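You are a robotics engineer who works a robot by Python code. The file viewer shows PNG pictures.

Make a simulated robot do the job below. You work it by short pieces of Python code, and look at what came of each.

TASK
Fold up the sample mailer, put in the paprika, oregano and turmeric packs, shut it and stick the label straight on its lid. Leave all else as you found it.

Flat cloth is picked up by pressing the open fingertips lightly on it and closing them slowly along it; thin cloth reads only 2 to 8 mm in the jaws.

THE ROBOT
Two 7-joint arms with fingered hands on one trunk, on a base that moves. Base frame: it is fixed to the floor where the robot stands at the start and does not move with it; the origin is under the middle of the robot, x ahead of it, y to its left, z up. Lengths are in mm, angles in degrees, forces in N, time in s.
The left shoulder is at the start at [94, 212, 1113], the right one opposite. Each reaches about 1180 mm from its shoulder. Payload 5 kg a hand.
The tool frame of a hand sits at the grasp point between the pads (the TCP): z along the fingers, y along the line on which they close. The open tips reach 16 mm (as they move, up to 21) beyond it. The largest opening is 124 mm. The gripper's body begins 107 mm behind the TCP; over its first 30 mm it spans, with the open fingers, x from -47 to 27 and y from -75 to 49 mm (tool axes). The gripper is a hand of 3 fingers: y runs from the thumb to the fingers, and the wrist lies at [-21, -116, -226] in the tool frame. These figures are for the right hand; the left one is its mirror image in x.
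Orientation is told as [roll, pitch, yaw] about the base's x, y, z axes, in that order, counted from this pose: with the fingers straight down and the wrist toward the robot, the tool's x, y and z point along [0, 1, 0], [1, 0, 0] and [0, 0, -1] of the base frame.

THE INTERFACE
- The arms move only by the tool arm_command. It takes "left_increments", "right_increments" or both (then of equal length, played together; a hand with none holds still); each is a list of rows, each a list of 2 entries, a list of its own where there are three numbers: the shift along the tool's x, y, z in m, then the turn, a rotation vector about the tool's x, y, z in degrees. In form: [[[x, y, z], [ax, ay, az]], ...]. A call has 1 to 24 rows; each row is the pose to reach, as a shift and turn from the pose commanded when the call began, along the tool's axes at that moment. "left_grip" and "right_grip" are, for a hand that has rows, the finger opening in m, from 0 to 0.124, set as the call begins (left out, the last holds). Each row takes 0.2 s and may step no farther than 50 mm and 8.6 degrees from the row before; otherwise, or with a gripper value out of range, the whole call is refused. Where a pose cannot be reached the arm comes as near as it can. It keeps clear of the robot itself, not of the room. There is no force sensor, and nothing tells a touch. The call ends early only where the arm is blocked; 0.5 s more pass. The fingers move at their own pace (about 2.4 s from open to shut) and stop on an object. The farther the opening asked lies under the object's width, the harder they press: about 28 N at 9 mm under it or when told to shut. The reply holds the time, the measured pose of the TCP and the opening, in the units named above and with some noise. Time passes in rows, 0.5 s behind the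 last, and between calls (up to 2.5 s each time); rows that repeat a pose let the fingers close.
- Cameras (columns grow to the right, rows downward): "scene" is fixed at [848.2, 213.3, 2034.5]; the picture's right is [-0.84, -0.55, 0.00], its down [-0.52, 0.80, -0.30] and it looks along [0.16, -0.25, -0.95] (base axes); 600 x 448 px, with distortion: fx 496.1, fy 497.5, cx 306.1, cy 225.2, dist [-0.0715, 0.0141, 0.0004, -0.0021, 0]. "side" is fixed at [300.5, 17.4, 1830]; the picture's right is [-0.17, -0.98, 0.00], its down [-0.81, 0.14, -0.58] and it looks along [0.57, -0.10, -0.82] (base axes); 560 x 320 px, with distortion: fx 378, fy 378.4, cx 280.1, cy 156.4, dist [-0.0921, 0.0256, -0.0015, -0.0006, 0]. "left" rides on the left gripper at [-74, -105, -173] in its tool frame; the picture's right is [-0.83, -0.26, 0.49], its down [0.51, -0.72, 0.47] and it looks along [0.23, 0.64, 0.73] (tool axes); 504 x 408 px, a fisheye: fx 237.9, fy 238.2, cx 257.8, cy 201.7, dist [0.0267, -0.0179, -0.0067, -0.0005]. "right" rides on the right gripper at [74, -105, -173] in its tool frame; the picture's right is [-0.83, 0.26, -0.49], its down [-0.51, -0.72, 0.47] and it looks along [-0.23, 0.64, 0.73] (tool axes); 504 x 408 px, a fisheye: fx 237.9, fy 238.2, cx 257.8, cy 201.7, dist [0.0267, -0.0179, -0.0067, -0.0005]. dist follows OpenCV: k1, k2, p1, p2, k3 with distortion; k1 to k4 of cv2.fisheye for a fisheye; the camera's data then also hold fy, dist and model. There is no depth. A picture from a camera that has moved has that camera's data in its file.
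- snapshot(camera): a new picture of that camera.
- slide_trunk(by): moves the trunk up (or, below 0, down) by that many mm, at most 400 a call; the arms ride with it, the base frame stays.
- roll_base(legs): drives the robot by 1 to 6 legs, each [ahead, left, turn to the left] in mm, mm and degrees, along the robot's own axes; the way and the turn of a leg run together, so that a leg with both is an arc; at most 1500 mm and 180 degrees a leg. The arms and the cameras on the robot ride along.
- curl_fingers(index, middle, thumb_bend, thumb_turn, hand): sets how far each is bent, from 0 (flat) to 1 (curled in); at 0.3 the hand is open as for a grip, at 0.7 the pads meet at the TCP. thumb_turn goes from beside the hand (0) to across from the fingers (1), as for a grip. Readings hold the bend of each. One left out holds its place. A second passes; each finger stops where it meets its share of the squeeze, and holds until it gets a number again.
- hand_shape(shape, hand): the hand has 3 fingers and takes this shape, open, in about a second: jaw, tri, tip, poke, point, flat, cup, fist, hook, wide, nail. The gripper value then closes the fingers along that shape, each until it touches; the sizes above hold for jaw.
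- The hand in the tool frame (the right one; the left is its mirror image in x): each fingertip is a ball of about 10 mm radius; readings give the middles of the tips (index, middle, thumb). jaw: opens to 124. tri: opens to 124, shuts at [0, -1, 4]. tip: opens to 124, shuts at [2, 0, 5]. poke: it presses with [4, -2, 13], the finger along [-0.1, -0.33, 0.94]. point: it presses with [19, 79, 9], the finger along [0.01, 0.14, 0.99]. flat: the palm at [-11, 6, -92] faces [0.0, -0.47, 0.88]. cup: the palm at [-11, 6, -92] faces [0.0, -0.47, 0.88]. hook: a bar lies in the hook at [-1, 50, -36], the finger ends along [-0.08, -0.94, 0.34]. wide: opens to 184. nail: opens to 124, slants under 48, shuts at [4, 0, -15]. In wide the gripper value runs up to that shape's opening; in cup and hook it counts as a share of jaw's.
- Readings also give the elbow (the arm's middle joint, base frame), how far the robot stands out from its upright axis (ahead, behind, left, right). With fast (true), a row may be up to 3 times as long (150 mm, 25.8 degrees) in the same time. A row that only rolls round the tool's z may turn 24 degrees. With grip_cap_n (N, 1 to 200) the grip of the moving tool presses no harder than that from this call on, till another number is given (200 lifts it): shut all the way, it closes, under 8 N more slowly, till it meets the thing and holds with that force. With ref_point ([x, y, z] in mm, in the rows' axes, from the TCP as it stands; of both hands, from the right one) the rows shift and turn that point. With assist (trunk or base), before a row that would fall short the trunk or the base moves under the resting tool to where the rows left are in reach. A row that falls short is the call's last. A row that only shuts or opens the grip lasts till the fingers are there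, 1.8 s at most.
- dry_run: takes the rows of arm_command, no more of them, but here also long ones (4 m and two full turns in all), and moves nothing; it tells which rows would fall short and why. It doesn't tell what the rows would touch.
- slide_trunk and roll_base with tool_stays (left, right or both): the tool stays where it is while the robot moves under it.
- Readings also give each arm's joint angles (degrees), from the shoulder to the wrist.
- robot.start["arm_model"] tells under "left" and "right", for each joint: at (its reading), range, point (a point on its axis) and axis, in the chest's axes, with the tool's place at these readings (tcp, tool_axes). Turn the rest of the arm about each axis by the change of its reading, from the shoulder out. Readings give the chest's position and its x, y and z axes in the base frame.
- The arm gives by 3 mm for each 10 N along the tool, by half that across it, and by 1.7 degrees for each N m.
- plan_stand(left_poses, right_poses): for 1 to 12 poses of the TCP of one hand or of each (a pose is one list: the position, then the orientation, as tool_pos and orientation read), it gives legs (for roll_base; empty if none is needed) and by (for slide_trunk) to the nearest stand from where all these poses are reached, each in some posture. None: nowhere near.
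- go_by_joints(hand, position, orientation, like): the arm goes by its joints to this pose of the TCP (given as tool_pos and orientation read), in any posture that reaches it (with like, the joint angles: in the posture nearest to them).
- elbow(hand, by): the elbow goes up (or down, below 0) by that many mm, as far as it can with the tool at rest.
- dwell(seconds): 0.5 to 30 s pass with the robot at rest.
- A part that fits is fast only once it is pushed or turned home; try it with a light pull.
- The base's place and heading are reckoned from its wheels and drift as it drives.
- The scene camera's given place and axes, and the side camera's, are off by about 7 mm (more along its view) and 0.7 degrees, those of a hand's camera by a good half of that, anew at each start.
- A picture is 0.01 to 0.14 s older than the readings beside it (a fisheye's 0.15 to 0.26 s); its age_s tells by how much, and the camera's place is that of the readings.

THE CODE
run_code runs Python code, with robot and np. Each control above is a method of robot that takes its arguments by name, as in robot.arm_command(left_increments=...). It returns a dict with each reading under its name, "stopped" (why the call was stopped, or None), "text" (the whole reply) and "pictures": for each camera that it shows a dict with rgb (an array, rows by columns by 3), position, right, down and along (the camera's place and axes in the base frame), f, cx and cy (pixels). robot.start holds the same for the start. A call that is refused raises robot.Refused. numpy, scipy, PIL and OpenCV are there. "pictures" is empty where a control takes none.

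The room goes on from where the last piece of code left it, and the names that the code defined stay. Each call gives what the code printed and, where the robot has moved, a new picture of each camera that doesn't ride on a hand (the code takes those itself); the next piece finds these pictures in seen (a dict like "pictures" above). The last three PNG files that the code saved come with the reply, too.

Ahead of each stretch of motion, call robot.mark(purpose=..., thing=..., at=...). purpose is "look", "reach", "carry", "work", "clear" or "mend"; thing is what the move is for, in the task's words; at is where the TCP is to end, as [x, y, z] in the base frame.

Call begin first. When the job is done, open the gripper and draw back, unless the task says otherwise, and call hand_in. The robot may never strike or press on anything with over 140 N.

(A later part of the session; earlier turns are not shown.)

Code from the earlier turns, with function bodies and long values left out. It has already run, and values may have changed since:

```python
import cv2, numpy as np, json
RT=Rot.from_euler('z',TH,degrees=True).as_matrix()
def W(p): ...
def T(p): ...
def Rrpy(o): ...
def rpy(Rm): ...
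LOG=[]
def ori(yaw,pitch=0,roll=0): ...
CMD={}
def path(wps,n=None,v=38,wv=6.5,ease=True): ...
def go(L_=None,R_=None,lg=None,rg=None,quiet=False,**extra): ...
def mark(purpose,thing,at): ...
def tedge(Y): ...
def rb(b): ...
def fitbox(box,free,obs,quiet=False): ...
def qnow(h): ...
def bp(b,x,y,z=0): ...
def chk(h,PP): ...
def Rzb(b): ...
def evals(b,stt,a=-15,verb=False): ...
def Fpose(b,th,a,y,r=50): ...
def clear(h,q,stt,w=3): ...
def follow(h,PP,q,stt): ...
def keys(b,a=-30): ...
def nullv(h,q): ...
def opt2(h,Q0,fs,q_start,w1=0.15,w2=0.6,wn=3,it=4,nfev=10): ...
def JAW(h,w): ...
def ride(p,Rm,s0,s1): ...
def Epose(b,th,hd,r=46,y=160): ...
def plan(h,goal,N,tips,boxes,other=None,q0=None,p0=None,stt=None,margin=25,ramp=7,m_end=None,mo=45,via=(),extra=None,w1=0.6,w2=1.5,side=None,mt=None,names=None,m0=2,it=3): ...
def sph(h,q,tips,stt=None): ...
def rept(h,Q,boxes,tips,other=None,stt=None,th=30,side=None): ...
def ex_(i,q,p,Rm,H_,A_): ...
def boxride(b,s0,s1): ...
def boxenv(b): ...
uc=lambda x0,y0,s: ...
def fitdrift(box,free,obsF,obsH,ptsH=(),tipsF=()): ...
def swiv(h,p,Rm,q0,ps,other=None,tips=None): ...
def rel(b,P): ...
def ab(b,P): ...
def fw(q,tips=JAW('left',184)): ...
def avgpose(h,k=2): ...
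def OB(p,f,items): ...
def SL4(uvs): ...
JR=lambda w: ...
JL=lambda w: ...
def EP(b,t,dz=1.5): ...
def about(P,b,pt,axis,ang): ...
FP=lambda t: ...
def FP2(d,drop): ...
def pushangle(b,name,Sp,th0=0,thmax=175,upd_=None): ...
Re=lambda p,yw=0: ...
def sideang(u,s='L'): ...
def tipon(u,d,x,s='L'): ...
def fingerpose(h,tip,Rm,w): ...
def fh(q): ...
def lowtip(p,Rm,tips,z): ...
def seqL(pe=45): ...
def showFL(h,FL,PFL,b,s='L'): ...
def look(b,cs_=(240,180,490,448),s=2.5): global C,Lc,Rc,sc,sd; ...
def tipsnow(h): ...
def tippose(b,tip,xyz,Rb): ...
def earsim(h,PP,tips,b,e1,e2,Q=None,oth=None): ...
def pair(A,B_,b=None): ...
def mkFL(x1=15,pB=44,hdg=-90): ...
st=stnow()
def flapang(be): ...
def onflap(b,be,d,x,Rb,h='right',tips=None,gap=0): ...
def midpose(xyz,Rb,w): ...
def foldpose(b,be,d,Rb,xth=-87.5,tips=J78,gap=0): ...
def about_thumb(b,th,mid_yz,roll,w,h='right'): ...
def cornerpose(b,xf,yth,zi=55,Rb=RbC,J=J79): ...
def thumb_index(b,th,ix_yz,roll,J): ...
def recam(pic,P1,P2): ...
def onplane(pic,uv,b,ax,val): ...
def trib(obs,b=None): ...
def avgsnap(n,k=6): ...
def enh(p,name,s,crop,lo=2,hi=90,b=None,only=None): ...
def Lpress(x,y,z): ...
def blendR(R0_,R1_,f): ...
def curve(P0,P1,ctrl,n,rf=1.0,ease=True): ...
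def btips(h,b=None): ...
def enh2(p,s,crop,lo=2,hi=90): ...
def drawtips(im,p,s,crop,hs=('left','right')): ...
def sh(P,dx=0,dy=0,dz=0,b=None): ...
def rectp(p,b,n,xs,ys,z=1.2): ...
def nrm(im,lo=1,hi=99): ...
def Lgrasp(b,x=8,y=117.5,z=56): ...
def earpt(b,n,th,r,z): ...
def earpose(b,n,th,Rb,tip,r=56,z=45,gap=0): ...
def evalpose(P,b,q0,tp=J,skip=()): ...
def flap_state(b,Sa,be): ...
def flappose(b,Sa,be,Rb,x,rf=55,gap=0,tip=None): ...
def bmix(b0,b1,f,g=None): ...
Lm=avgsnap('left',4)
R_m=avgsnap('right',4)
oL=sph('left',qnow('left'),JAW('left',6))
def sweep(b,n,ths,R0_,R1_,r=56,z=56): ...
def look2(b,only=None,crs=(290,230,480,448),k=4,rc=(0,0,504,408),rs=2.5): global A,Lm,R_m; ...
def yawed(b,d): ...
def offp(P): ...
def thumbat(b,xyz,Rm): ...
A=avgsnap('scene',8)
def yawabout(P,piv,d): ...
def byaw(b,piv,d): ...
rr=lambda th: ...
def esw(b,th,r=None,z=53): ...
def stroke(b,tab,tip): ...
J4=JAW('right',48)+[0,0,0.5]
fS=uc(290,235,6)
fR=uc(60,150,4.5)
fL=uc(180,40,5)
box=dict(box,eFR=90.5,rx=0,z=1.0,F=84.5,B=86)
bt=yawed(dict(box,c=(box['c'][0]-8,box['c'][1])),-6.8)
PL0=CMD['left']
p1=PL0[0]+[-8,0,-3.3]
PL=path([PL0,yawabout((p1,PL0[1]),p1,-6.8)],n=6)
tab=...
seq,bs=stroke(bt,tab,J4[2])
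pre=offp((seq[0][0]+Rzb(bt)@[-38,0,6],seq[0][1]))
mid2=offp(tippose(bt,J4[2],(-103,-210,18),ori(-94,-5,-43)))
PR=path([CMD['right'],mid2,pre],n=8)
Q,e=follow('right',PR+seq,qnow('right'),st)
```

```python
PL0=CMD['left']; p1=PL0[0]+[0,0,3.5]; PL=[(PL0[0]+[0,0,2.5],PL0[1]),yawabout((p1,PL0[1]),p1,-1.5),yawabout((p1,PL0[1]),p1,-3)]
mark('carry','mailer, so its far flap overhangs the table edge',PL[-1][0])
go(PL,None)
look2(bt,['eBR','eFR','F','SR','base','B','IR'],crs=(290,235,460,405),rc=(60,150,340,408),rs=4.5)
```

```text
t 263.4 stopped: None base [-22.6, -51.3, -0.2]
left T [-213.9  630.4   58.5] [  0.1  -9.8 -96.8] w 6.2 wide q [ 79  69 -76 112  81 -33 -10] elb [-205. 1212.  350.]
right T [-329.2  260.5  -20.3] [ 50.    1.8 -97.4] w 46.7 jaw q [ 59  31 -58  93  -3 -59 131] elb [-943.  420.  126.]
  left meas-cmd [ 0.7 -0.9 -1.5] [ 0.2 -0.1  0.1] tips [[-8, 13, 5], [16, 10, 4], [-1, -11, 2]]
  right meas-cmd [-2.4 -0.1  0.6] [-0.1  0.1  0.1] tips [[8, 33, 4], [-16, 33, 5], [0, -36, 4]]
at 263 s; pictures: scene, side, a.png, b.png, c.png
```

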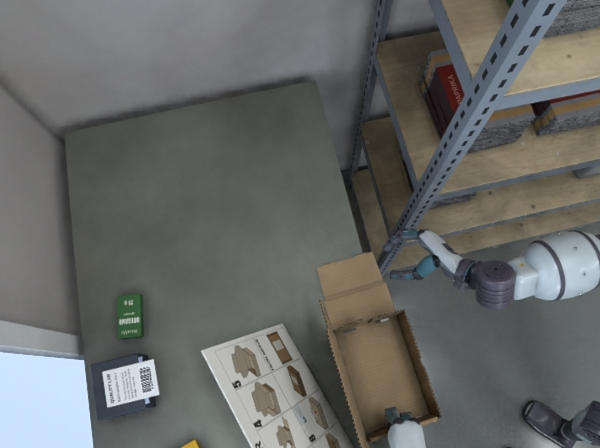

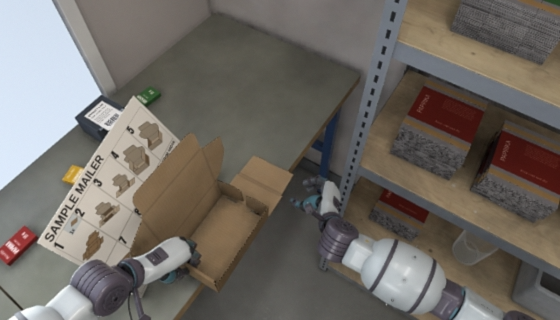

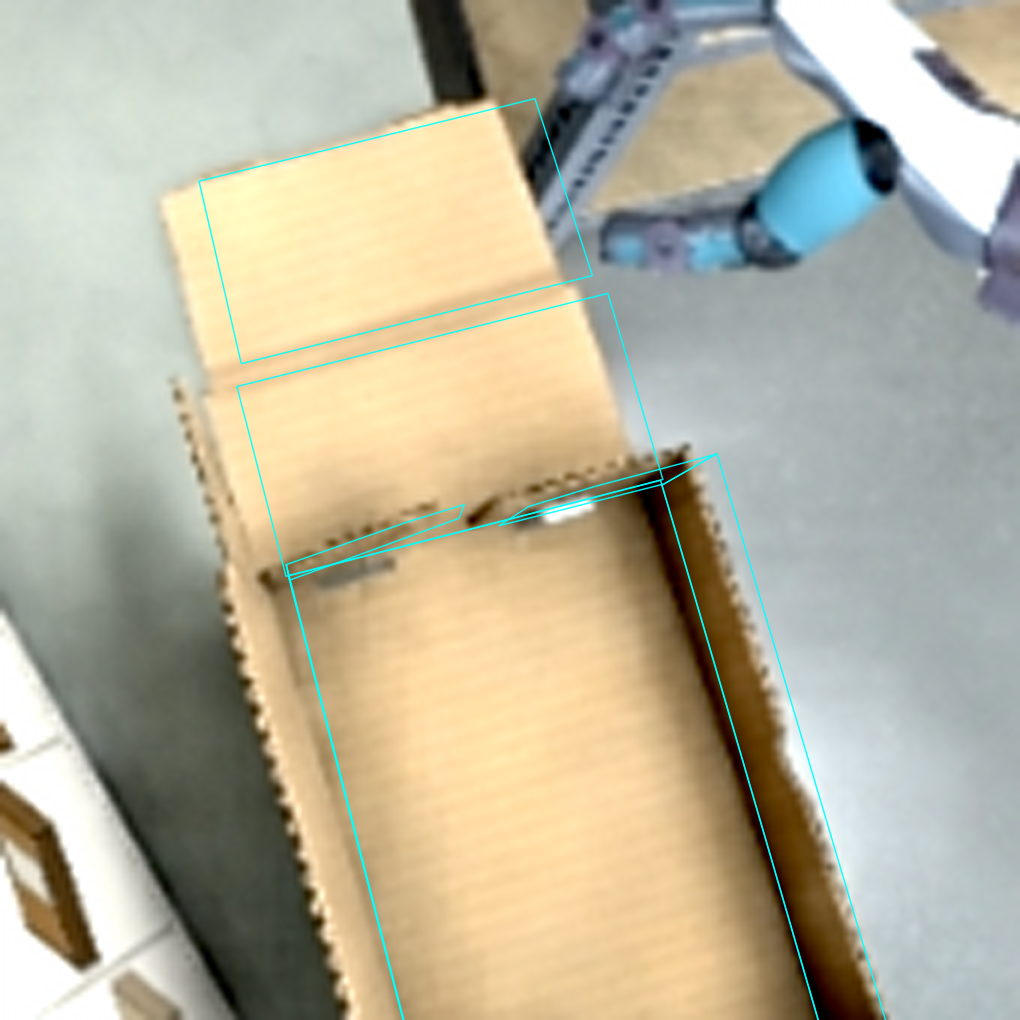

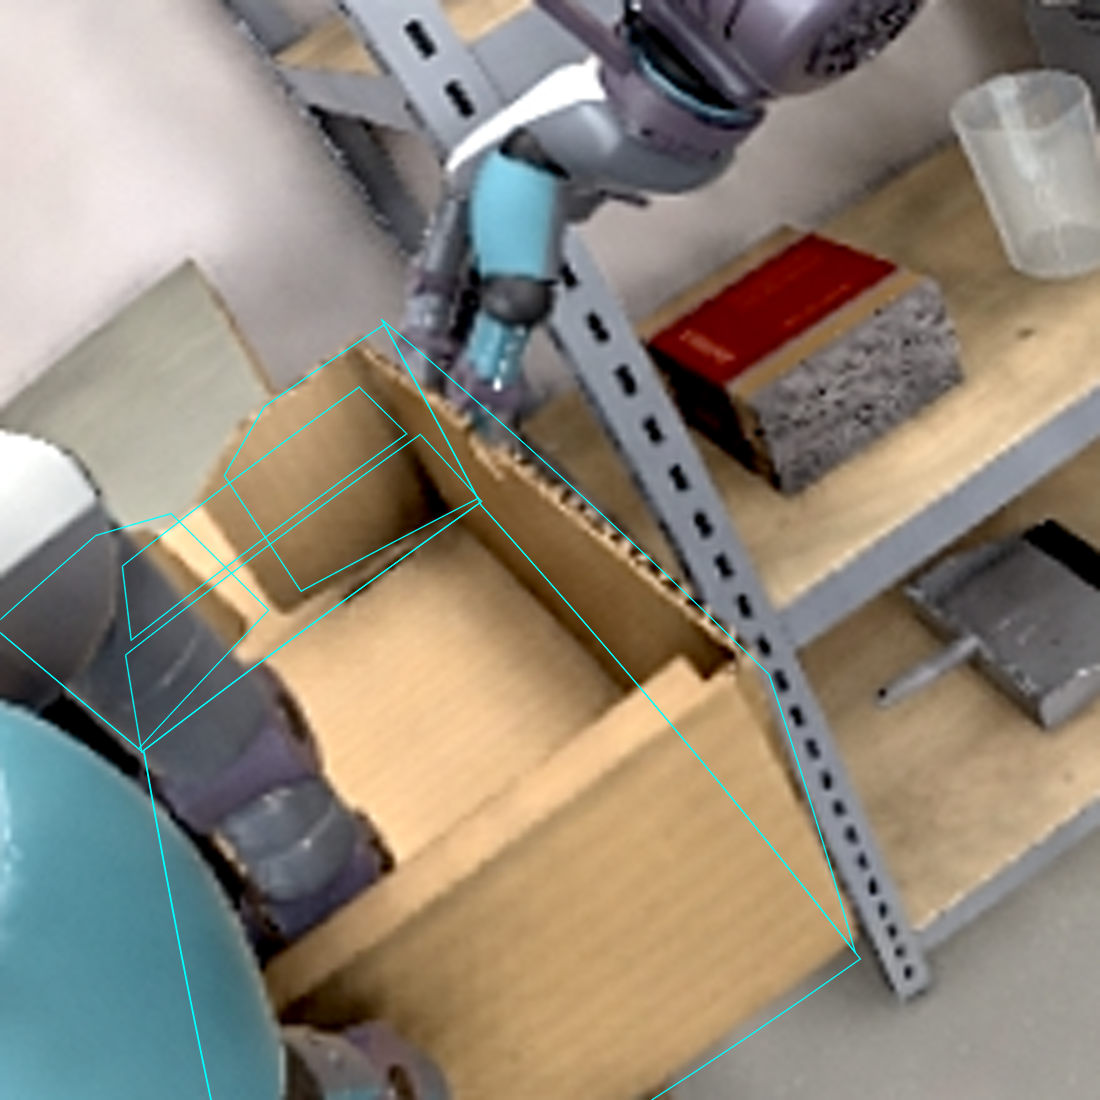

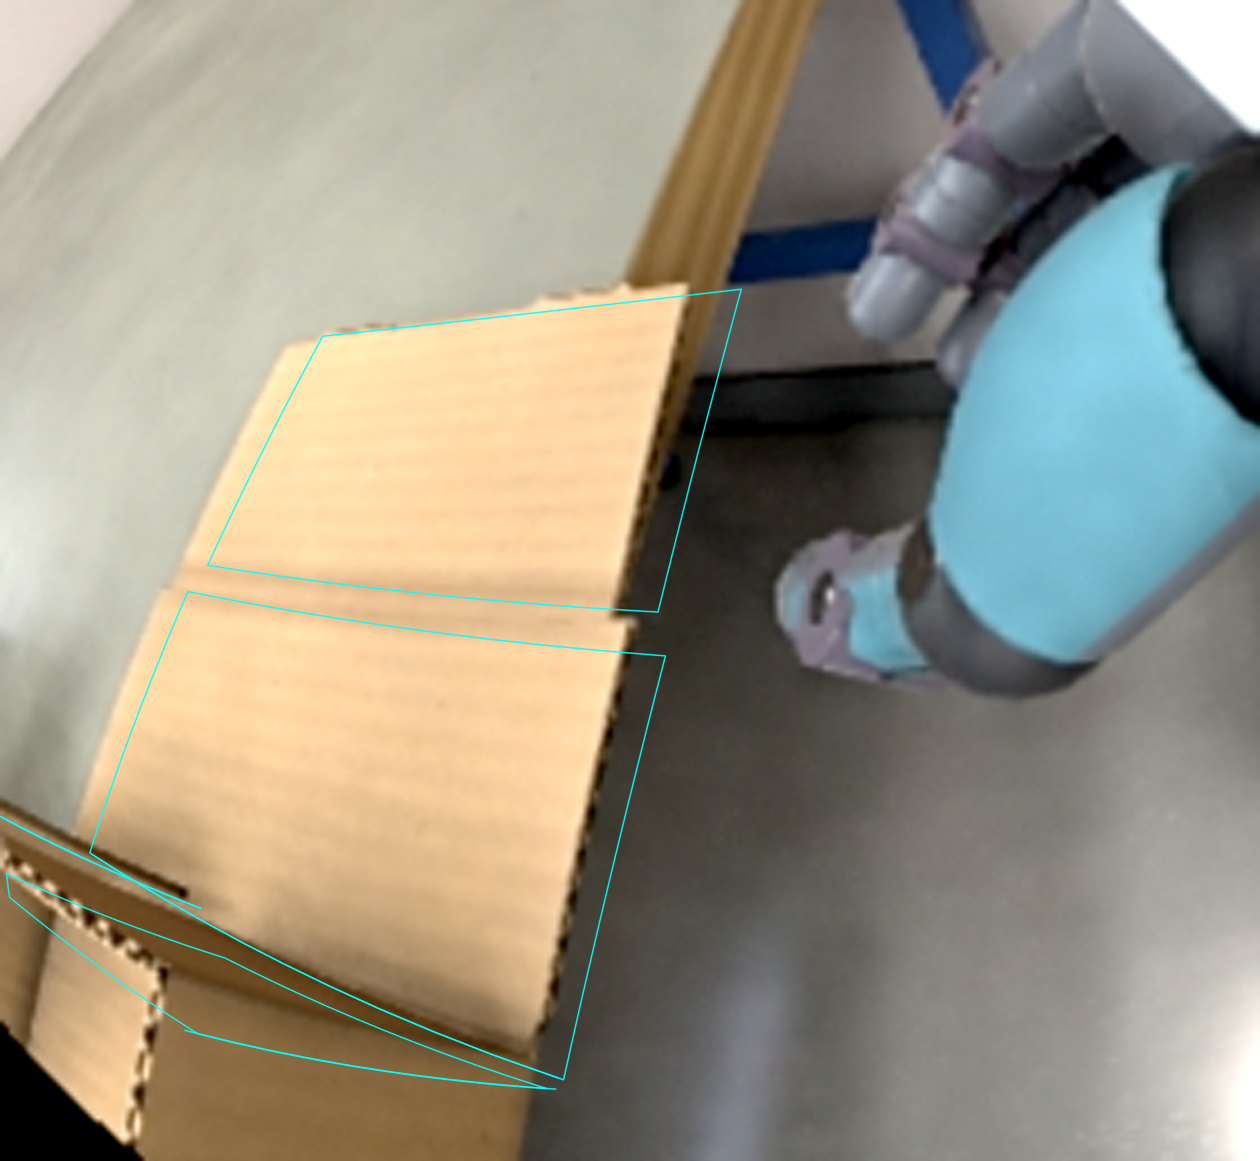

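```python
obs=OB(A,fS,[('IR',(71.5,-281,1),(160,199)),('IR',(-71.5,-281,1),(494,100)),('F',(-154,-118,0),(689,450)),('base',(56.5,-114.5,1),(317,586)),('base',(24.5,-114.5,1),(395,564))])
obs+=OB(R_m,fR,[('IR',(71.5,-281,1),(284,347)),('IR',(-71.5,-281,1),(688,285)),('SR',(77,-196.6,1),(160,588)),('SR',(-77,-196.6,1),(637,620)),('F',(-154,-118,0),(164,968)),('base',(-77,-119,0),(535,1057))])
obs+=OB(Lm,fL,[('base',(-77,121,-1.2),(853,948))])
box=fitbox(bt,['x','y','yaw','z','F'],obs); print(btips('left'))
bt=dict(box,c=(box['c'][0]-8,box['c'][1]),z=1.0); e_=bp(bt,-73,-222); print(e_,tedge(e_[1]))
tab=[(0,0,-99,-3,-50,-59,16,17),(9,4,-99,-3,-49,-56,22,11),(21,13,-97,-5,-46,-52,34,10),(33,25,-95,-7,-41,-46,46,8),(45,36,-93,-9,-35,-38,53,5),(58,37,-91,-12,-29,-28,55,1),(71,37,-90,-14,-24,-17,54,0),(83,38,-90,-15,-20,-7,53,0),(90,46,-90,-15,-17,0,51,0),(90,62,-90,-15,-15,4,48,0),(90,76,-90,-16,-14,6,45,0)]
seq,bs=stroke(bt,tab,J4[2]); offR=np.array([-2.3,0,0.8]); seq=[offp(P) for P in seq]
P0=CMD['right']; PR=[P0,P0]+path([P0,seq[0]],n=3,ease=False)+seq[1:]
Q,e=follow('right',PR,qnow('right'),st); rept('right',Q,[bt]*4+bs,J4,other=oL,th=22); print(chk('right',PR))
```

```text
{'c': (-218.0, 512.9), 'yaw': 1.6, 'B': 86.0, 'lid': -1.0, 'F': 84.5, 'dL': 10.3, 'eBL': 90.0, 'eFL': 90.0, 'z': -1.0, 'SL': 89.5, 'TL': 90.0, 'IL': 90.0, 'dR': -2.2, 'eFR': 90.5, 'eBR': 85.0, 'SR': 0.0, 'rx': 0.0, 'ry': 0.0} res [[0.1, -0.8], [0.3, -0.4], [-0.1, -0.5], [0.2, -0.2], [0.2, -0.5], [1.2, -0.3], [0.2, -0.3], [1.1, 1.3], [-4.3, 2.4], [-0.1, 0.1], [-1.1, -2.4], [1.7, 0.1]]
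[[ -2.7 105.4  55.6]
 [ 21.7 104.7  56.4]
 [  7.6 127.9  54.2]]
[-292.93653635  288.99081146    0.        ] -256.6527526849668
0 [-108, -249, -21] [59, 31, -58, 92, -3, -58, 131] shelf:45 | 
1 [-108, -249, -21] [59, 31, -58, 92, -3, -58, 131] shelf:45 | 
2 [-93, -251, -23] [60, 29, -58, 89, -3, -57, 130] table:42 | SR:14#25 TR:14#25 IR:14#25
3 [-78, -253, -25] [61, 28, -58, 87, -2, -56, 129] table:27 | SR:8#24 TR:6#25 IR:5#25
4 [-63, -255, -27] [62, 27, -59, 85, -2, -54, 129] table:11 | SR:1#23 TR:-2#24 IR:-3#24
5 [-60, -265, -2] [64, 27, -59, 86, 1, -56, 126] table:8 | SR:11#24 TR:3#24 IR:-10#24
6 [-54, -274, 33] [69, 28, -59, 86, 11, -57, 119] table:20 | IR:-11#24
7 [-46, -266, 76] [74, 28, -60, 87, 21, -63, 111]  | IR:-13#24
8 [-36, -237, 110] [78, 27, -61, 88, 28, -71, 106]  | IR:-6#24
9 [-25, -205, 126] [82, 24, -62, 87, 35, -77, 101]  | IR:-2#25
10 [-13, -173, 131] [84, 21, -63, 85, 38, -82, 99]  | IR:0#26
11 [-3, -144, 130] [85, 18, -64, 84, 39, -87, 99]  | IR:0#26
12 [4, -122, 123] [86, 15, -66, 83, 39, -90, 100]  | IR:-0#26
13 [8, -113, 111] [86, 14, -67, 81, 39, -91, 100]  | SR:18#19 TR:18#19 IR:-0#26
14 [10, -108, 99] [86, 13, -67, 80, 40, -91, 99]  | eFR:16#19 eBR:15#13 SR:9#19 TR:9#19 IR:-0#26
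(45, np.float64(7.4))
at 263 s; pictures: none, as the robot has not moved
```

```python
tab[0]=(0,0,-102,-3,-50,-61,16,17); tab[1]=(9,4,-102,-3,-49,-59,22,11); tab[2]=(21,13,-99,-5,-46,-54,34,10)
seq,bs=stroke(bt,tab,J4[2]); seq=[offp(P) for P in seq]
PR=[P0,P0]+path([P0,seq[0]],n=3,ease=False)+[seq[1]]+path([seq[1],seq[2],seq[3],seq[4]],n=4,ease=False)+seq[5:]
PL0=CMD['left']; PL=[(PL0[0]+d,PL0[1]) for d in np.array([[-3,0,0],[-7,0,0],[-8.5,0,-1],[-8.5,0,-4],[-8.5,0,-6.5]])]
print(chk('right',PR))
mark('work','raise the far side wall and fold its flap over',PR[-1][0])
go(PL,PR)
look2(bs[-1],['eBR','eFR','F','SR','TR','base','B','IR'],crs=(290,235,460,405),rc=(60,130,380,408),rs=4)
```

```text
(38, np.float64(7.4))
t 267.1 stopped: None base [-22.6, -51.3, -0.2]
left T [-220.4  629.    57.6] [  0.3 -10.  -96.8] w 7.0 wide q [ 80  69 -78 112  79 -32  -8] elb [-202. 1211.  354.]
right T [-216.8  406.9  101.9] [ 14.5  15.5 -84. ] w 47.2 jaw q [ 85  14 -66  81  39 -92  99] elb [-734.  399.  261.]
  left meas-cmd [ 2.8 -2.2  4.1] [-0.  -0.3  0.1] tips [[-7, 13, 4], [16, 11, 5], [0, -11, 2]]
  right meas-cmd [-3.5  1.9  2.7] [-0.   0.   0.5] tips [[8, 33, 4], [-16, 33, 5], [0, -36, 4]]
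at 267 s; pictures: scene, side, a.png, b.png, c.png
```

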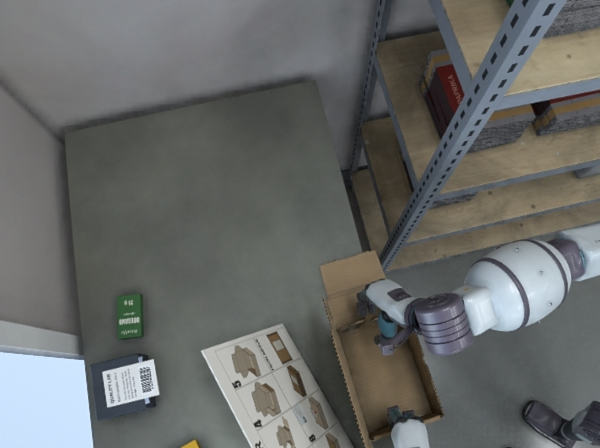

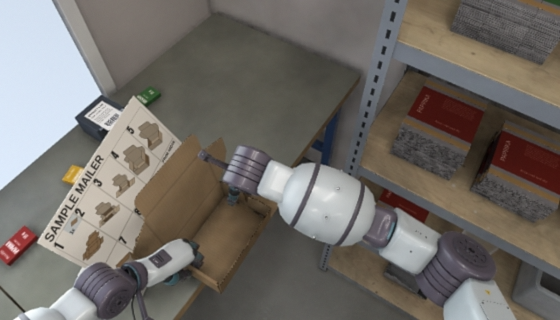

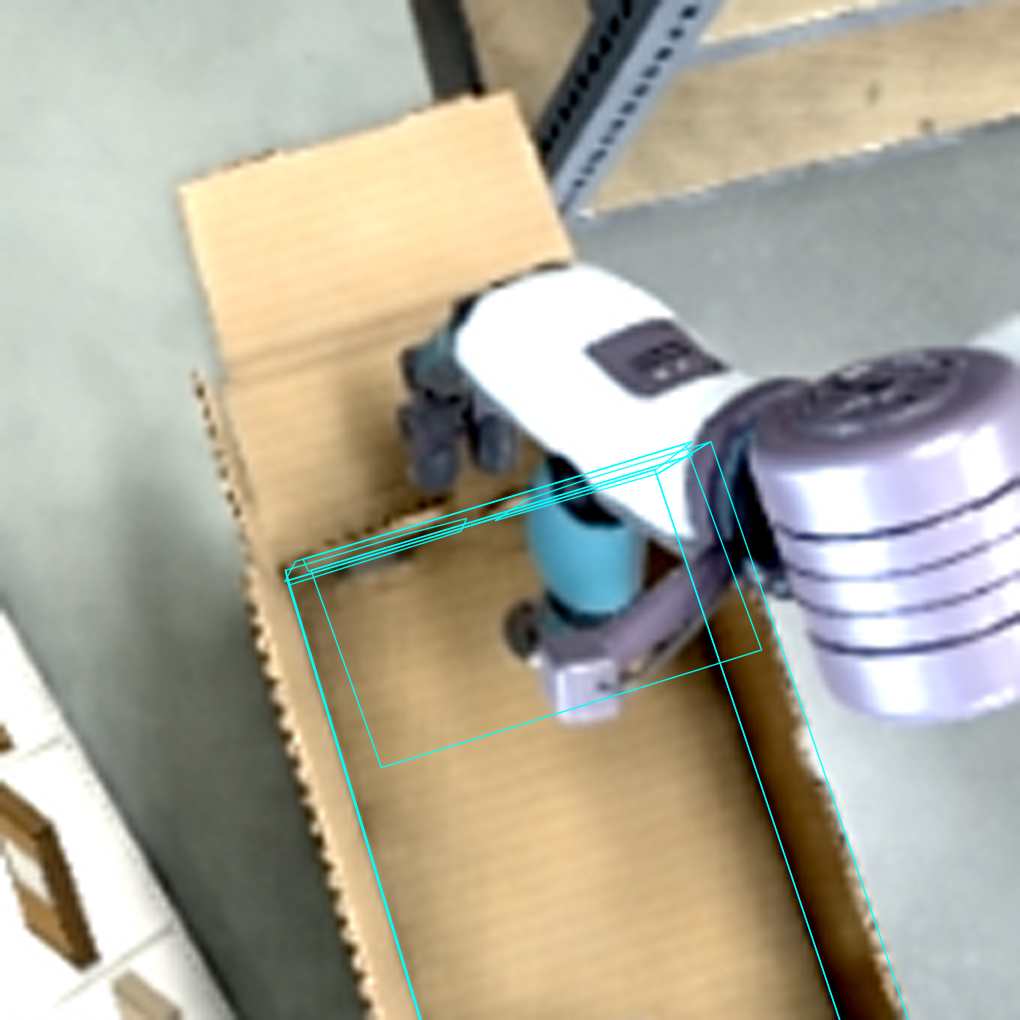

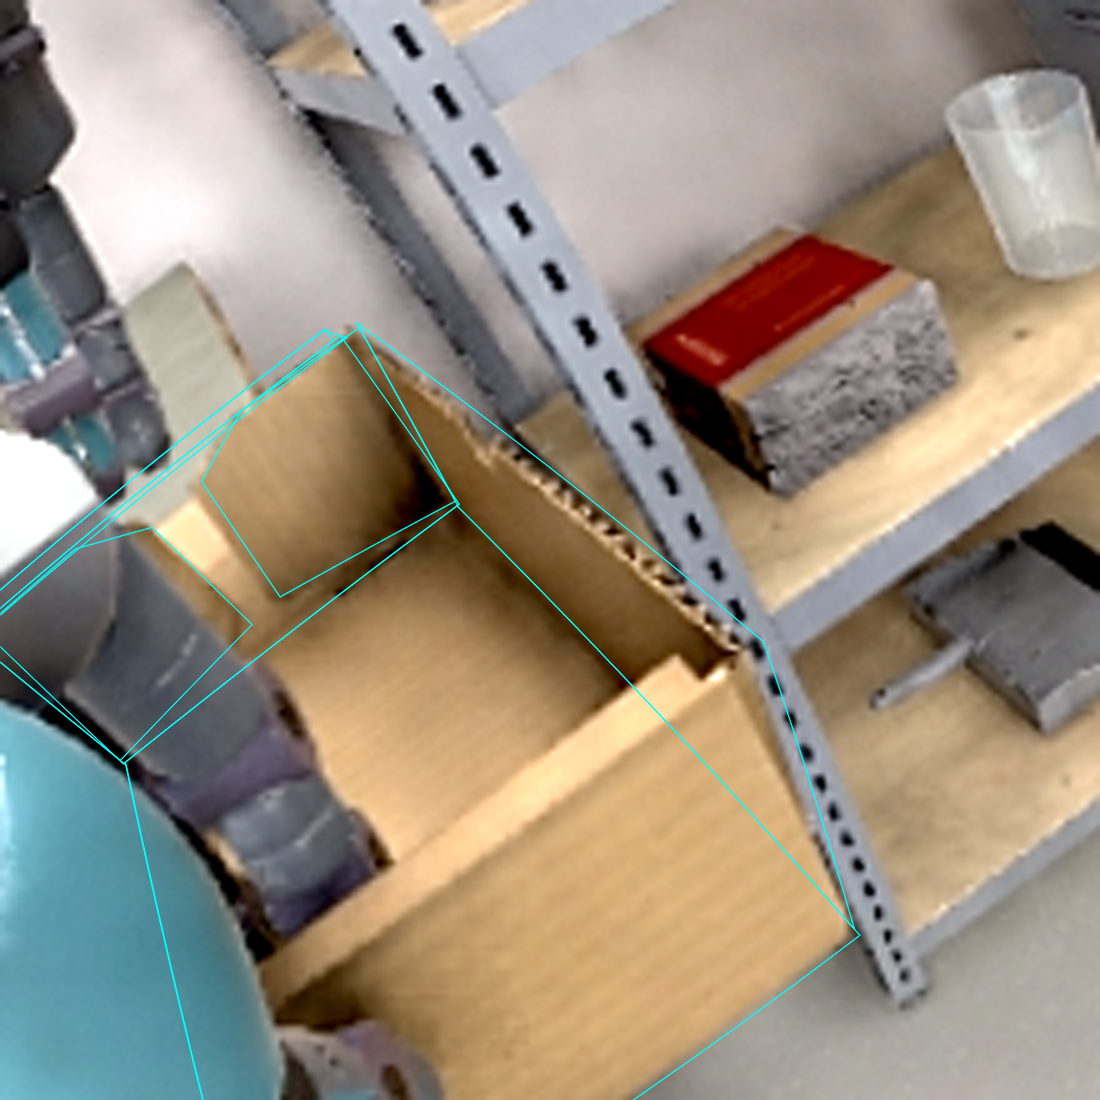

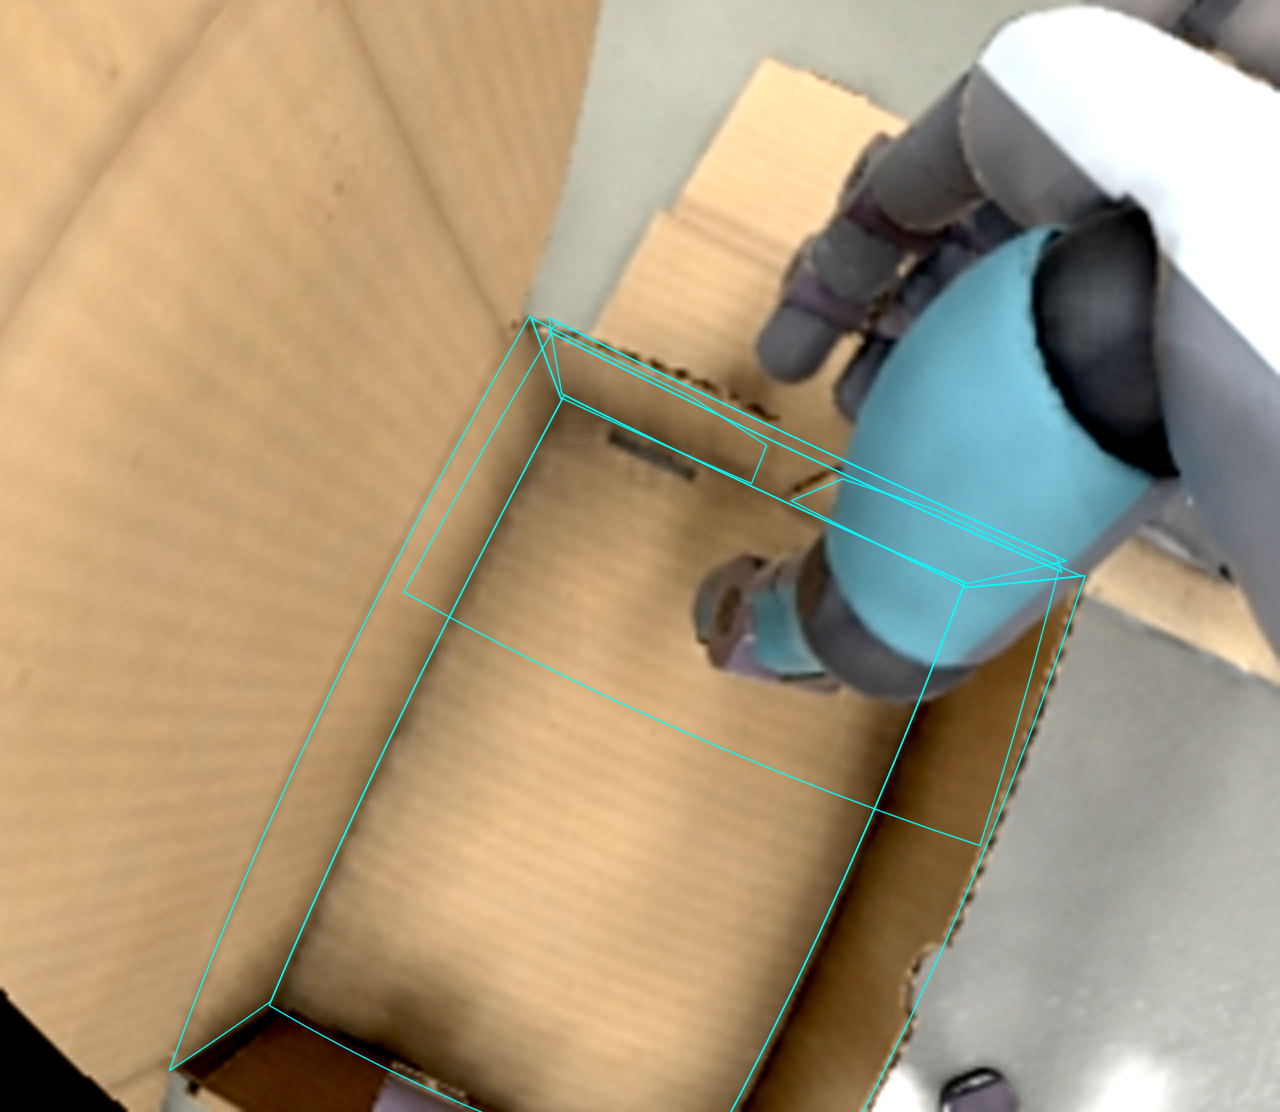

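```python
for r in LOG:
    if 'right_tool_pos' in r and 60<r['clock']<215:
        print(r['clock'],'R',T(r['right_tool_pos']).round().astype(int).tolist(),rpy(RT.T@Rrpy(r['right_orientation'])).round().astype(int).tolist(),r['right_grip_width'],'L',T(r['left_tool_pos']).round().astype(int).tolist(),rpy(RT.T@Rrpy(r['left_orientation'])).round().astype(int).tolist(),r['left_grip_width'])
```

```text
60.6 R [-296, 315, 2] [94, -90, -153] 0.1 L [-139, 332, 95] [0, -10, -62] 43.9
61.5 R [-296, 315, 2] [107, -90, -166] 0.1 L [-139, 332, 95] [0, -10, -62] 119.1
63.3 R [-293, 311, 74] [0, -79, -59] 0.1 L [-139, 332, 95] [0, -10, -62] 119.1
65.1 R [-293, 310, 75] [0, -79, -58] 0.1 L [-139, 332, 95] [0, -10, -62] 119.1
69.5 R [-292, 309, 94] [0, -77, -59] 0.1 L [-65, 337, -49] [11, -18, -63] 119.1
71.6 R [-294, 316, 27] [7, -88, -66] 0.1 L [-66, 337, -48] [11, -18, -64] 0.0
74.5 R [-321, 357, 24] [3, -88, -61] 31.0 L [-66, 337, -48] [11, -18, -64] 0.0
75.4 R [-321, 357, 24] [4, -88, -63] 119.2 L [-66, 337, -49] [11, -18, -64] 0.0
80.8 R [-266, 200, -39] [-10, -12, -31] 119.2 L [-64, 337, -49] [11, -18, -63] 0.0
84.1 R [-267, 199, -47] [-9, -13, -31] 119.2 L [-13, 310, 25] [45, -20, -87] 0.0
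86.9 R [-267, 198, -47] [-10, -13, -31] 0.0 L [-58, 260, 95] [60, -5, -120] 0.0
88.6 R [-267, 198, -46] [-9, -13, -31] 0.0 L [-25, 299, 68] [51, -15, -101] 0.0
91.2 R [-267, 198, -47] [-9, -13, -31] 119.0 L [-9, 317, 5] [37, -20, -85] 119.0
94.6 R [-301, 190, -45] [-10, -13, -31] 119.0 L [-102, 256, 60] [51, -12, -115] 119.0
96.6 R [-303, 191, -45] [-10, -13, -31] 0.0 L [-21, 308, 42] [40, -19, -91] 119.0
102.7 R [-424, 140, -90] [-74, -27, -37] 0.0 L [-182, 255, -35] [11, -7, -76] 0.0
105.6 R [-437, 247, -153] [-64, -50, -22] 0.0 L [-236, 379, 38] [11, -7, -76] 0.0
106.5 R [-437, 246, -153] [-64, -49, -22] 117.5 L [-236, 379, 38] [11, -7, -76] 0.0
110.1 R [-350, 268, 1] [-159, -90, 107] 54.4 L [-246, 426, 82] [11, -7, -76] 0.0
solution.py:74: UserWarning: Gimbal lock detected. Setting third angle to zero since it is not possible to uniquely determine all angles.
112.7 R [-350, 268, 1] [-51, -90, 0] 0.0 L [-246, 426, 82] [11, -7, -76] 0.0
114.8 R [-380, 521, 0] [-177, -90, 135] 0.0 L [-301, 692, 82] [11, -7, -68] 0.0
119.5 R [-381, 520, 2] [162, -90, 156] 0.0 L [-301, 691, 83] [11, -6, -68] 0.0
120.4 R [-381, 521, 2] [164, -90, 154] 0.0 L [-300, 692, 83] [11, -7, -68] 152.9
123.7 R [-280, 606, 1] [-167, -90, 100] 0.0 L [-212, 667, 136] [-49, -11, -19] 183.6
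127.8 R [-346, 486, 2] [34, -90, -64] 44.8 L [-212, 667, 136] [-49, -11, -19] 183.6
130.4 R [-346, 485, 1] [26, -90, -56] 0.2 L [-212, 667, 136] [-49, -11, -19] 183.6
133.9 R [-305, 497, 50] [-45, -6, 15] 0.2 L [-212, 667, 136] [-49, -11, -19] 183.6
136.3 R [-265, 505, 43] [-40, 53, 18] 0.2 L [-213, 716, 121] [-49, -12, -19] 183.6
138.5 R [-305, 497, 43] [-45, -6, 15] 0.2 L [-212, 716, 121] [-49, -11, -19] 183.6
140.3 R [-305, 497, 44] [-45, -6, 15] 43.0 L [-212, 716, 121] [-49, -12, -19] 183.6
141.9 R [-279, 397, 115] [-38, -4, 3] 43.2 L [-212, 716, 121] [-49, -12, -19] 183.6
146.0 R [-184, 330, 19] [10, 5, -14] 0.0 L [-234, 561, 68] [-45, 0, 14] 183.6
147.9 R [-185, 329, 19] [10, 5, -14] 0.0 L [-232, 521, 27] [-45, 0, 12] 183.6
149.8 R [-184, 329, 18] [9, 5, -14] 0.0 L [-235, 506, 43] [-45, 0, 17] 114.4
152.0 R [-184, 329, 18] [9, 5, -14] 0.0 L [-233, 507, 42] [-45, 0, 18] 52.0
153.4 R [-184, 329, 18] [9, 5, -14] 0.0 L [-233, 507, 42] [-45, 0, 18] 71.7
156.6 R [-184, 329, 18] [9, 5, -14] 0.0 L [-259, 475, 36] [-45, 0, -2] 85.8
159.3 R [-184, 329, 18] [9, 5, -14] 0.0 L [-249, 461, 38] [-66, 0, 49] 93.6
161.4 R [-184, 329, 18] [9, 5, -14] 0.0 L [-270, 536, 64] [-62, 0, 32] 87.5
166.1 R [-184, 330, 18] [9, 5, -14] 0.0 L [-362, 696, -106] [0, -30, -65] 183.9
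168.2 R [-184, 330, 18] [9, 5, -14] 0.0 L [-322, 611, 39] [0, -30, -65] 183.9
171.0 R [-184, 330, 18] [9, 5, -14] 0.0 L [-237, 468, 112] [0, -42, -65] 50.0
174.0 R [-186, 331, 18] [9, 5, -14] 0.0 L [-227, 444, 78] [1, -25, -66] 62.5
177.0 R [-246, 398, 104] [19, 4, -30] 0.0 L [-201, 454, 82] [0, -23, -65] 62.1
181.0 R [-246, 397, 102] [19, 4, -30] 0.0 L [-253, 466, 33] [-70, 0, 25] 183.8
182.0 R [-246, 397, 102] [19, 4, -30] 0.0 L [-240, 439, 31] [-70, 0, 25] 184.0
182.8 R [-246, 397, 102] [19, 4, -29] 0.0 L [-241, 438, 31] [-70, 0, 25] 169.4
183.9 R [-247, 399, 108] [19, 4, -30] 0.0 L [-241, 436, 31] [-70, 0, 25] 167.4
187.9 R [-276, 390, 90] [12, -19, 13] 74.5 L [-240, 437, 30] [-70, 0, 25] 135.7
190.1 R [-281, 374, 88] [7, -16, 22] 93.2 L [-223, 457, 36] [-70, 0, 25] 135.0
191.8 R [-271, 376, 91] [7, -16, 22] 63.9 L [-196, 466, 47] [-70, 0, 15] 82.1
194.0 R [-265, 372, 67] [17, 1, 17] 66.4 L [-207, 450, 50] [-70, 0, 15] 80.0
195.7 R [-272, 383, 40] [22, 13, 25] 66.6 L [-207, 447, 48] [-70, 0, 15] 74.2
196.9 R [-258, 367, 49] [23, 13, 25] 92.1 L [-208, 452, 50] [-70, 0, 15] 93.3
198.5 R [-264, 371, 46] [22, 13, 25] 63.8 L [-199, 445, 34] [-67, -4, 4] 95.0
200.5 R [-273, 382, 38] [22, 13, 32] 66.3 L [-198, 438, 36] [-67, -4, 3] 92.7
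201.8 R [-261, 364, 48] [23, 13, 33] 91.8 L [-199, 450, 38] [-67, -4, 4] 90.7
203.4 R [-266, 376, 50] [22, 11, 24] 64.8 L [-201, 440, 38] [-67, -4, 4] 91.4
205.8 R [-274, 383, 37] [22, 12, 31] 66.2 L [-203, 437, 38] [-67, -4, 3] 94.8
208.9 R [-298, 425, 32] [10, 5, -22] 83.3 L [-205, 437, 37] [-67, -4, 3] 92.3
209.5 R [-298, 425, 31] [10, 5, -22] 81.8 L [-208, 436, 38] [-67, -4, 3] 93.3
211.8 R [-258, 423, 38] [16, 0, -54] 62.5 L [-208, 528, 58] [-67, -4, 4] 98.9
at 267 s; pictures: none, as the robot has not moved
```

```python
fR=uc(60,130,4)
obs=OB(A,fS,[('IR',(71.5,-281,1),(178,188)),('IR',(-71.5,-281,1),(514,93))])
obs+=OB(R_m,fR,[('IR',(71.5,-281,1),(765,60)),('SR',(77,-196.6,1),(657,212)),('B',(154,-118,0),(515,322)),('base',(56.5,-114.5,1),(610,437)),('base',(24.5,-114.5,1),(697,477)),('base',(75,114,1),(272,1008)),('F',(-154,-118,0),(1083,585))])
box=fitbox(bt,['x','y','yaw','F','B'],obs); e_=bp(box,-73,-222); print(e_,tedge(e_[1]))
tab=[(0,0,-106,0,-72,-54,18,9),(10,3,-106,0,-72,-52,18,6),(22,6,-105,0,-70,-48,19,5),(34,9,-103,-2,-66,-44,20,4),(47,11,-100,-5,-58,-40,21,3),(60,12,-97,-8,-50,-34,22,2),(73,13,-94,-11,-42,-27,24,1),(85,15,-92,-14,-34,-19,28,0),(90,28,-90,-16,-27,-11,35,0),(90,45,-90,-16,-21,-4,41,0),(90,62,-90,-16,-17,2,44,0),(90,77,-90,-16,-15,6,45,0)]
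seq,bs=stroke(box,tab,J4[2]); offR=np.array([-2.5,0.5,1.0])
pre=(seq[0][0]+Rzb(box)@[-44,0,0],seq[0][1])
v1=tippose(box,J4[2],(-40,-130,108),ori(-94,-11,-30)); v2=tippose(box,J4[2],(-95,-195,62),ori(-100,-5,-50)); v3=tippose(box,J4[2],(-108,-220,5),ori(-105,-1,-67))
PR=path([CMD['right'],v1,v2,v3,pre,seq[0]],n=15,ease=False)
Q,e=follow('right',PR+seq[1:],qnow('right'),st); rept('right',Q,[box]*14+bs,J4,other=oL,th=20); print(e,chk('right',PR+seq[1:]))
print([ (T(W(P[0]+P[1]@J4[0]))).round().tolist() for P in seq[:3]])
```

```text
{'c': (-226.9, 515.0), 'yaw': 1.7, 'B': 83.7, 'lid': -1.0, 'F': 84.3, 'dL': 10.3, 'eBL': 90.0, 'eFL': 90.0, 'z': 1.0, 'SL': 89.5, 'TL': 90.0, 'IL': 90.0, 'dR': -2.2, 'eFR': 90.5, 'eBR': 85.0, 'SR': 0.0, 'rx': 0.0, 'ry': 0.0} res [[0.6, 0.9], [0.4, 0.5], [-0.0, -0.6], [0.3, 1.1], [0.4, -1.1], [-1.1, 0.7], [-1.3, 1.1], [1.1, -1.8], [0.3, -0.8]]
[-293.21727219  290.86984026    0.        ] -256.60107939277594
0 [-4, -126, 103] [84, 16, -65, 84, 37, -89, 102]  | 
1 [-18, -141, 105] [82, 20, -65, 89, 34, -86, 105]  | 
2 [-32, -155, 105] [80, 23, -64, 92, 31, -83, 107]  | eFR:20#26
3 [-46, -170, 105] [78, 26, -63, 95, 28, -80, 111]  | 
4 [-60, -185, 100] [75, 28, -62, 97, 24, -76, 114]  | 
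5 [-75, -200, 90] [72, 31, -62, 99, 19, -73, 118]  | 
6 [-88, -214, 79] [69, 33, -61, 100, 14, -69, 122]  | 
7 [-99, -226, 67] [66, 34, -60, 100, 8, -65, 127]  | 
8 [-106, -234, 55] [63, 34, -59, 100, 2, -62, 132]  | 
9 [-112, -241, 42] [60, 34, -58, 99, -5, -59, 137]  | 
10 [-117, -247, 28] [57, 33, -57, 97, -13, -56, 143]  | 
11 [-119, -252, 12] [54, 32, -56, 95, -21, -54, 150]  | 
12 [-116, -255, -12] [51, 29, -54, 91, -30, -51, 157]  | 
13 [-100, -256, -18] [51, 26, -54, 87, -34, -50, 160]  | SR:20#25 TR:19#25 IR:14#26
14 [-67, -255, -18] [53, 23, -54, 83, -35, -49, 160] table:12 | SR:1#24 TR:-1#24 IR:-1#24
15 [-65, -257, 4] [54, 23, -54, 85, -32, -51, 158] table:10 | SR:-1#24 TR:-7#24 IR:-7#24
16 [-60, -256, 29] [56, 24, -54, 88, -27, -53, 153] table:22 | SR:5#24 TR:-3#24 IR:-11#24
17 [-54, -248, 53] [59, 26, -56, 91, -17, -54, 145] table:34 | SR:14#25 TR:6#25 IR:-10#25
18 [-46, -235, 74] [65, 29, -58, 94, -1, -57, 133]  | TR:12#25 IR:-10#25
19 [-37, -216, 91] [70, 29, -61, 94, 12, -61, 123]  | TR:15#26 IR:-12#24
20 [-27, -192, 103] [76, 28, -63, 93, 24, -66, 115]  | TR:16#26 IR:-12#23
21 [-17, -167, 111] [80, 25, -65, 91, 33, -73, 108]  | TR:19#26 IR:-1#25
22 [-8, -146, 116] [83, 22, -66, 88, 39, -78, 103]  | IR:0#26
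23 [-2, -130, 117] [86, 19, -67, 85, 41, -84, 102]  | IR:0#26
24 [4, -116, 109] [87, 16, -69, 83, 42, -88, 102]  | SR:20#19 TR:20#19 IR:0#26
25 [8, -108, 99] [87, 15, -70, 81, 42, -89, 102]  | eFR:15#19 eBR:15#13 SR:8#19 TR:8#19 IR:0#26
0.0979821418855385 (33, np.float64(9.9))
[[-287.0, 223.0, -12.0], [-285.0, 221.0, 11.0], [-279.0, 223.0, 35.0]]
at 267 s; pictures: none, as the robot has not moved
```

```python
tab[0]=(0,0,-106,0,-72,-56,20,10); tab[1]=(10,3,-106,0,-72,-55,20,7)
seq,bs=stroke(box,tab,J4[2]); seq=[offp(P) for P in seq]; pre=(seq[0][0]+Rzb(box)@[-42,0,0],seq[0][1])
PR=path([CMD['right'],offp(v1),offp(v2),offp(v3),pre,seq[0]],n=15,ease=False)+[seq[0]]+path(seq[:5],n=6,ease=False)
print(chk('right',PR))
PL0=CMD['left']; PL=[PL0]*12+[sh(PL0,0,0,-1.5),sh(PL0,0,0,-2.5)]
mark('mend','far side wall that slipped off the thumb',PR[-1][0])
go(PL,PR)
look2(bs[4],['eBR','eFR','F','SR','TR','base','B','IR'],crs=(290,235,460,405),rc=(40,100,380,408),rs=3.7)
```

```text
(33, np.float64(4.8))
t 272.0 stopped: None base [-22.6, -51.3, -0.2]
left T [-220.6  632.    55.6] [  0.2 -10.2 -96.6] w 6.5 wide q [ 80  69 -78 112  79 -32  -8] elb [-203. 1214.  351.]
right T [-266.3  280.6   75.1] [ 58.3   2.3 -93.9] w 47.2 jaw q [ 59  25 -49  94  -3 -57 125] elb [-898.  438.  114.]
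  left meas-cmd [2.5 0.8 4.6] [-0.2 -0.2  0.3] tips [[-6, 11, 3], [15, 8, 2], [0, -14, 4]]
  right meas-cmd [-2.5  2.2  1.9] [-0.4 -0.2  0.2] tips [[8, 33, 4], [-16, 33, 5], [0, -33, 3]]
at 272 s; pictures: scene, side, a.png, b.png, c.png
```

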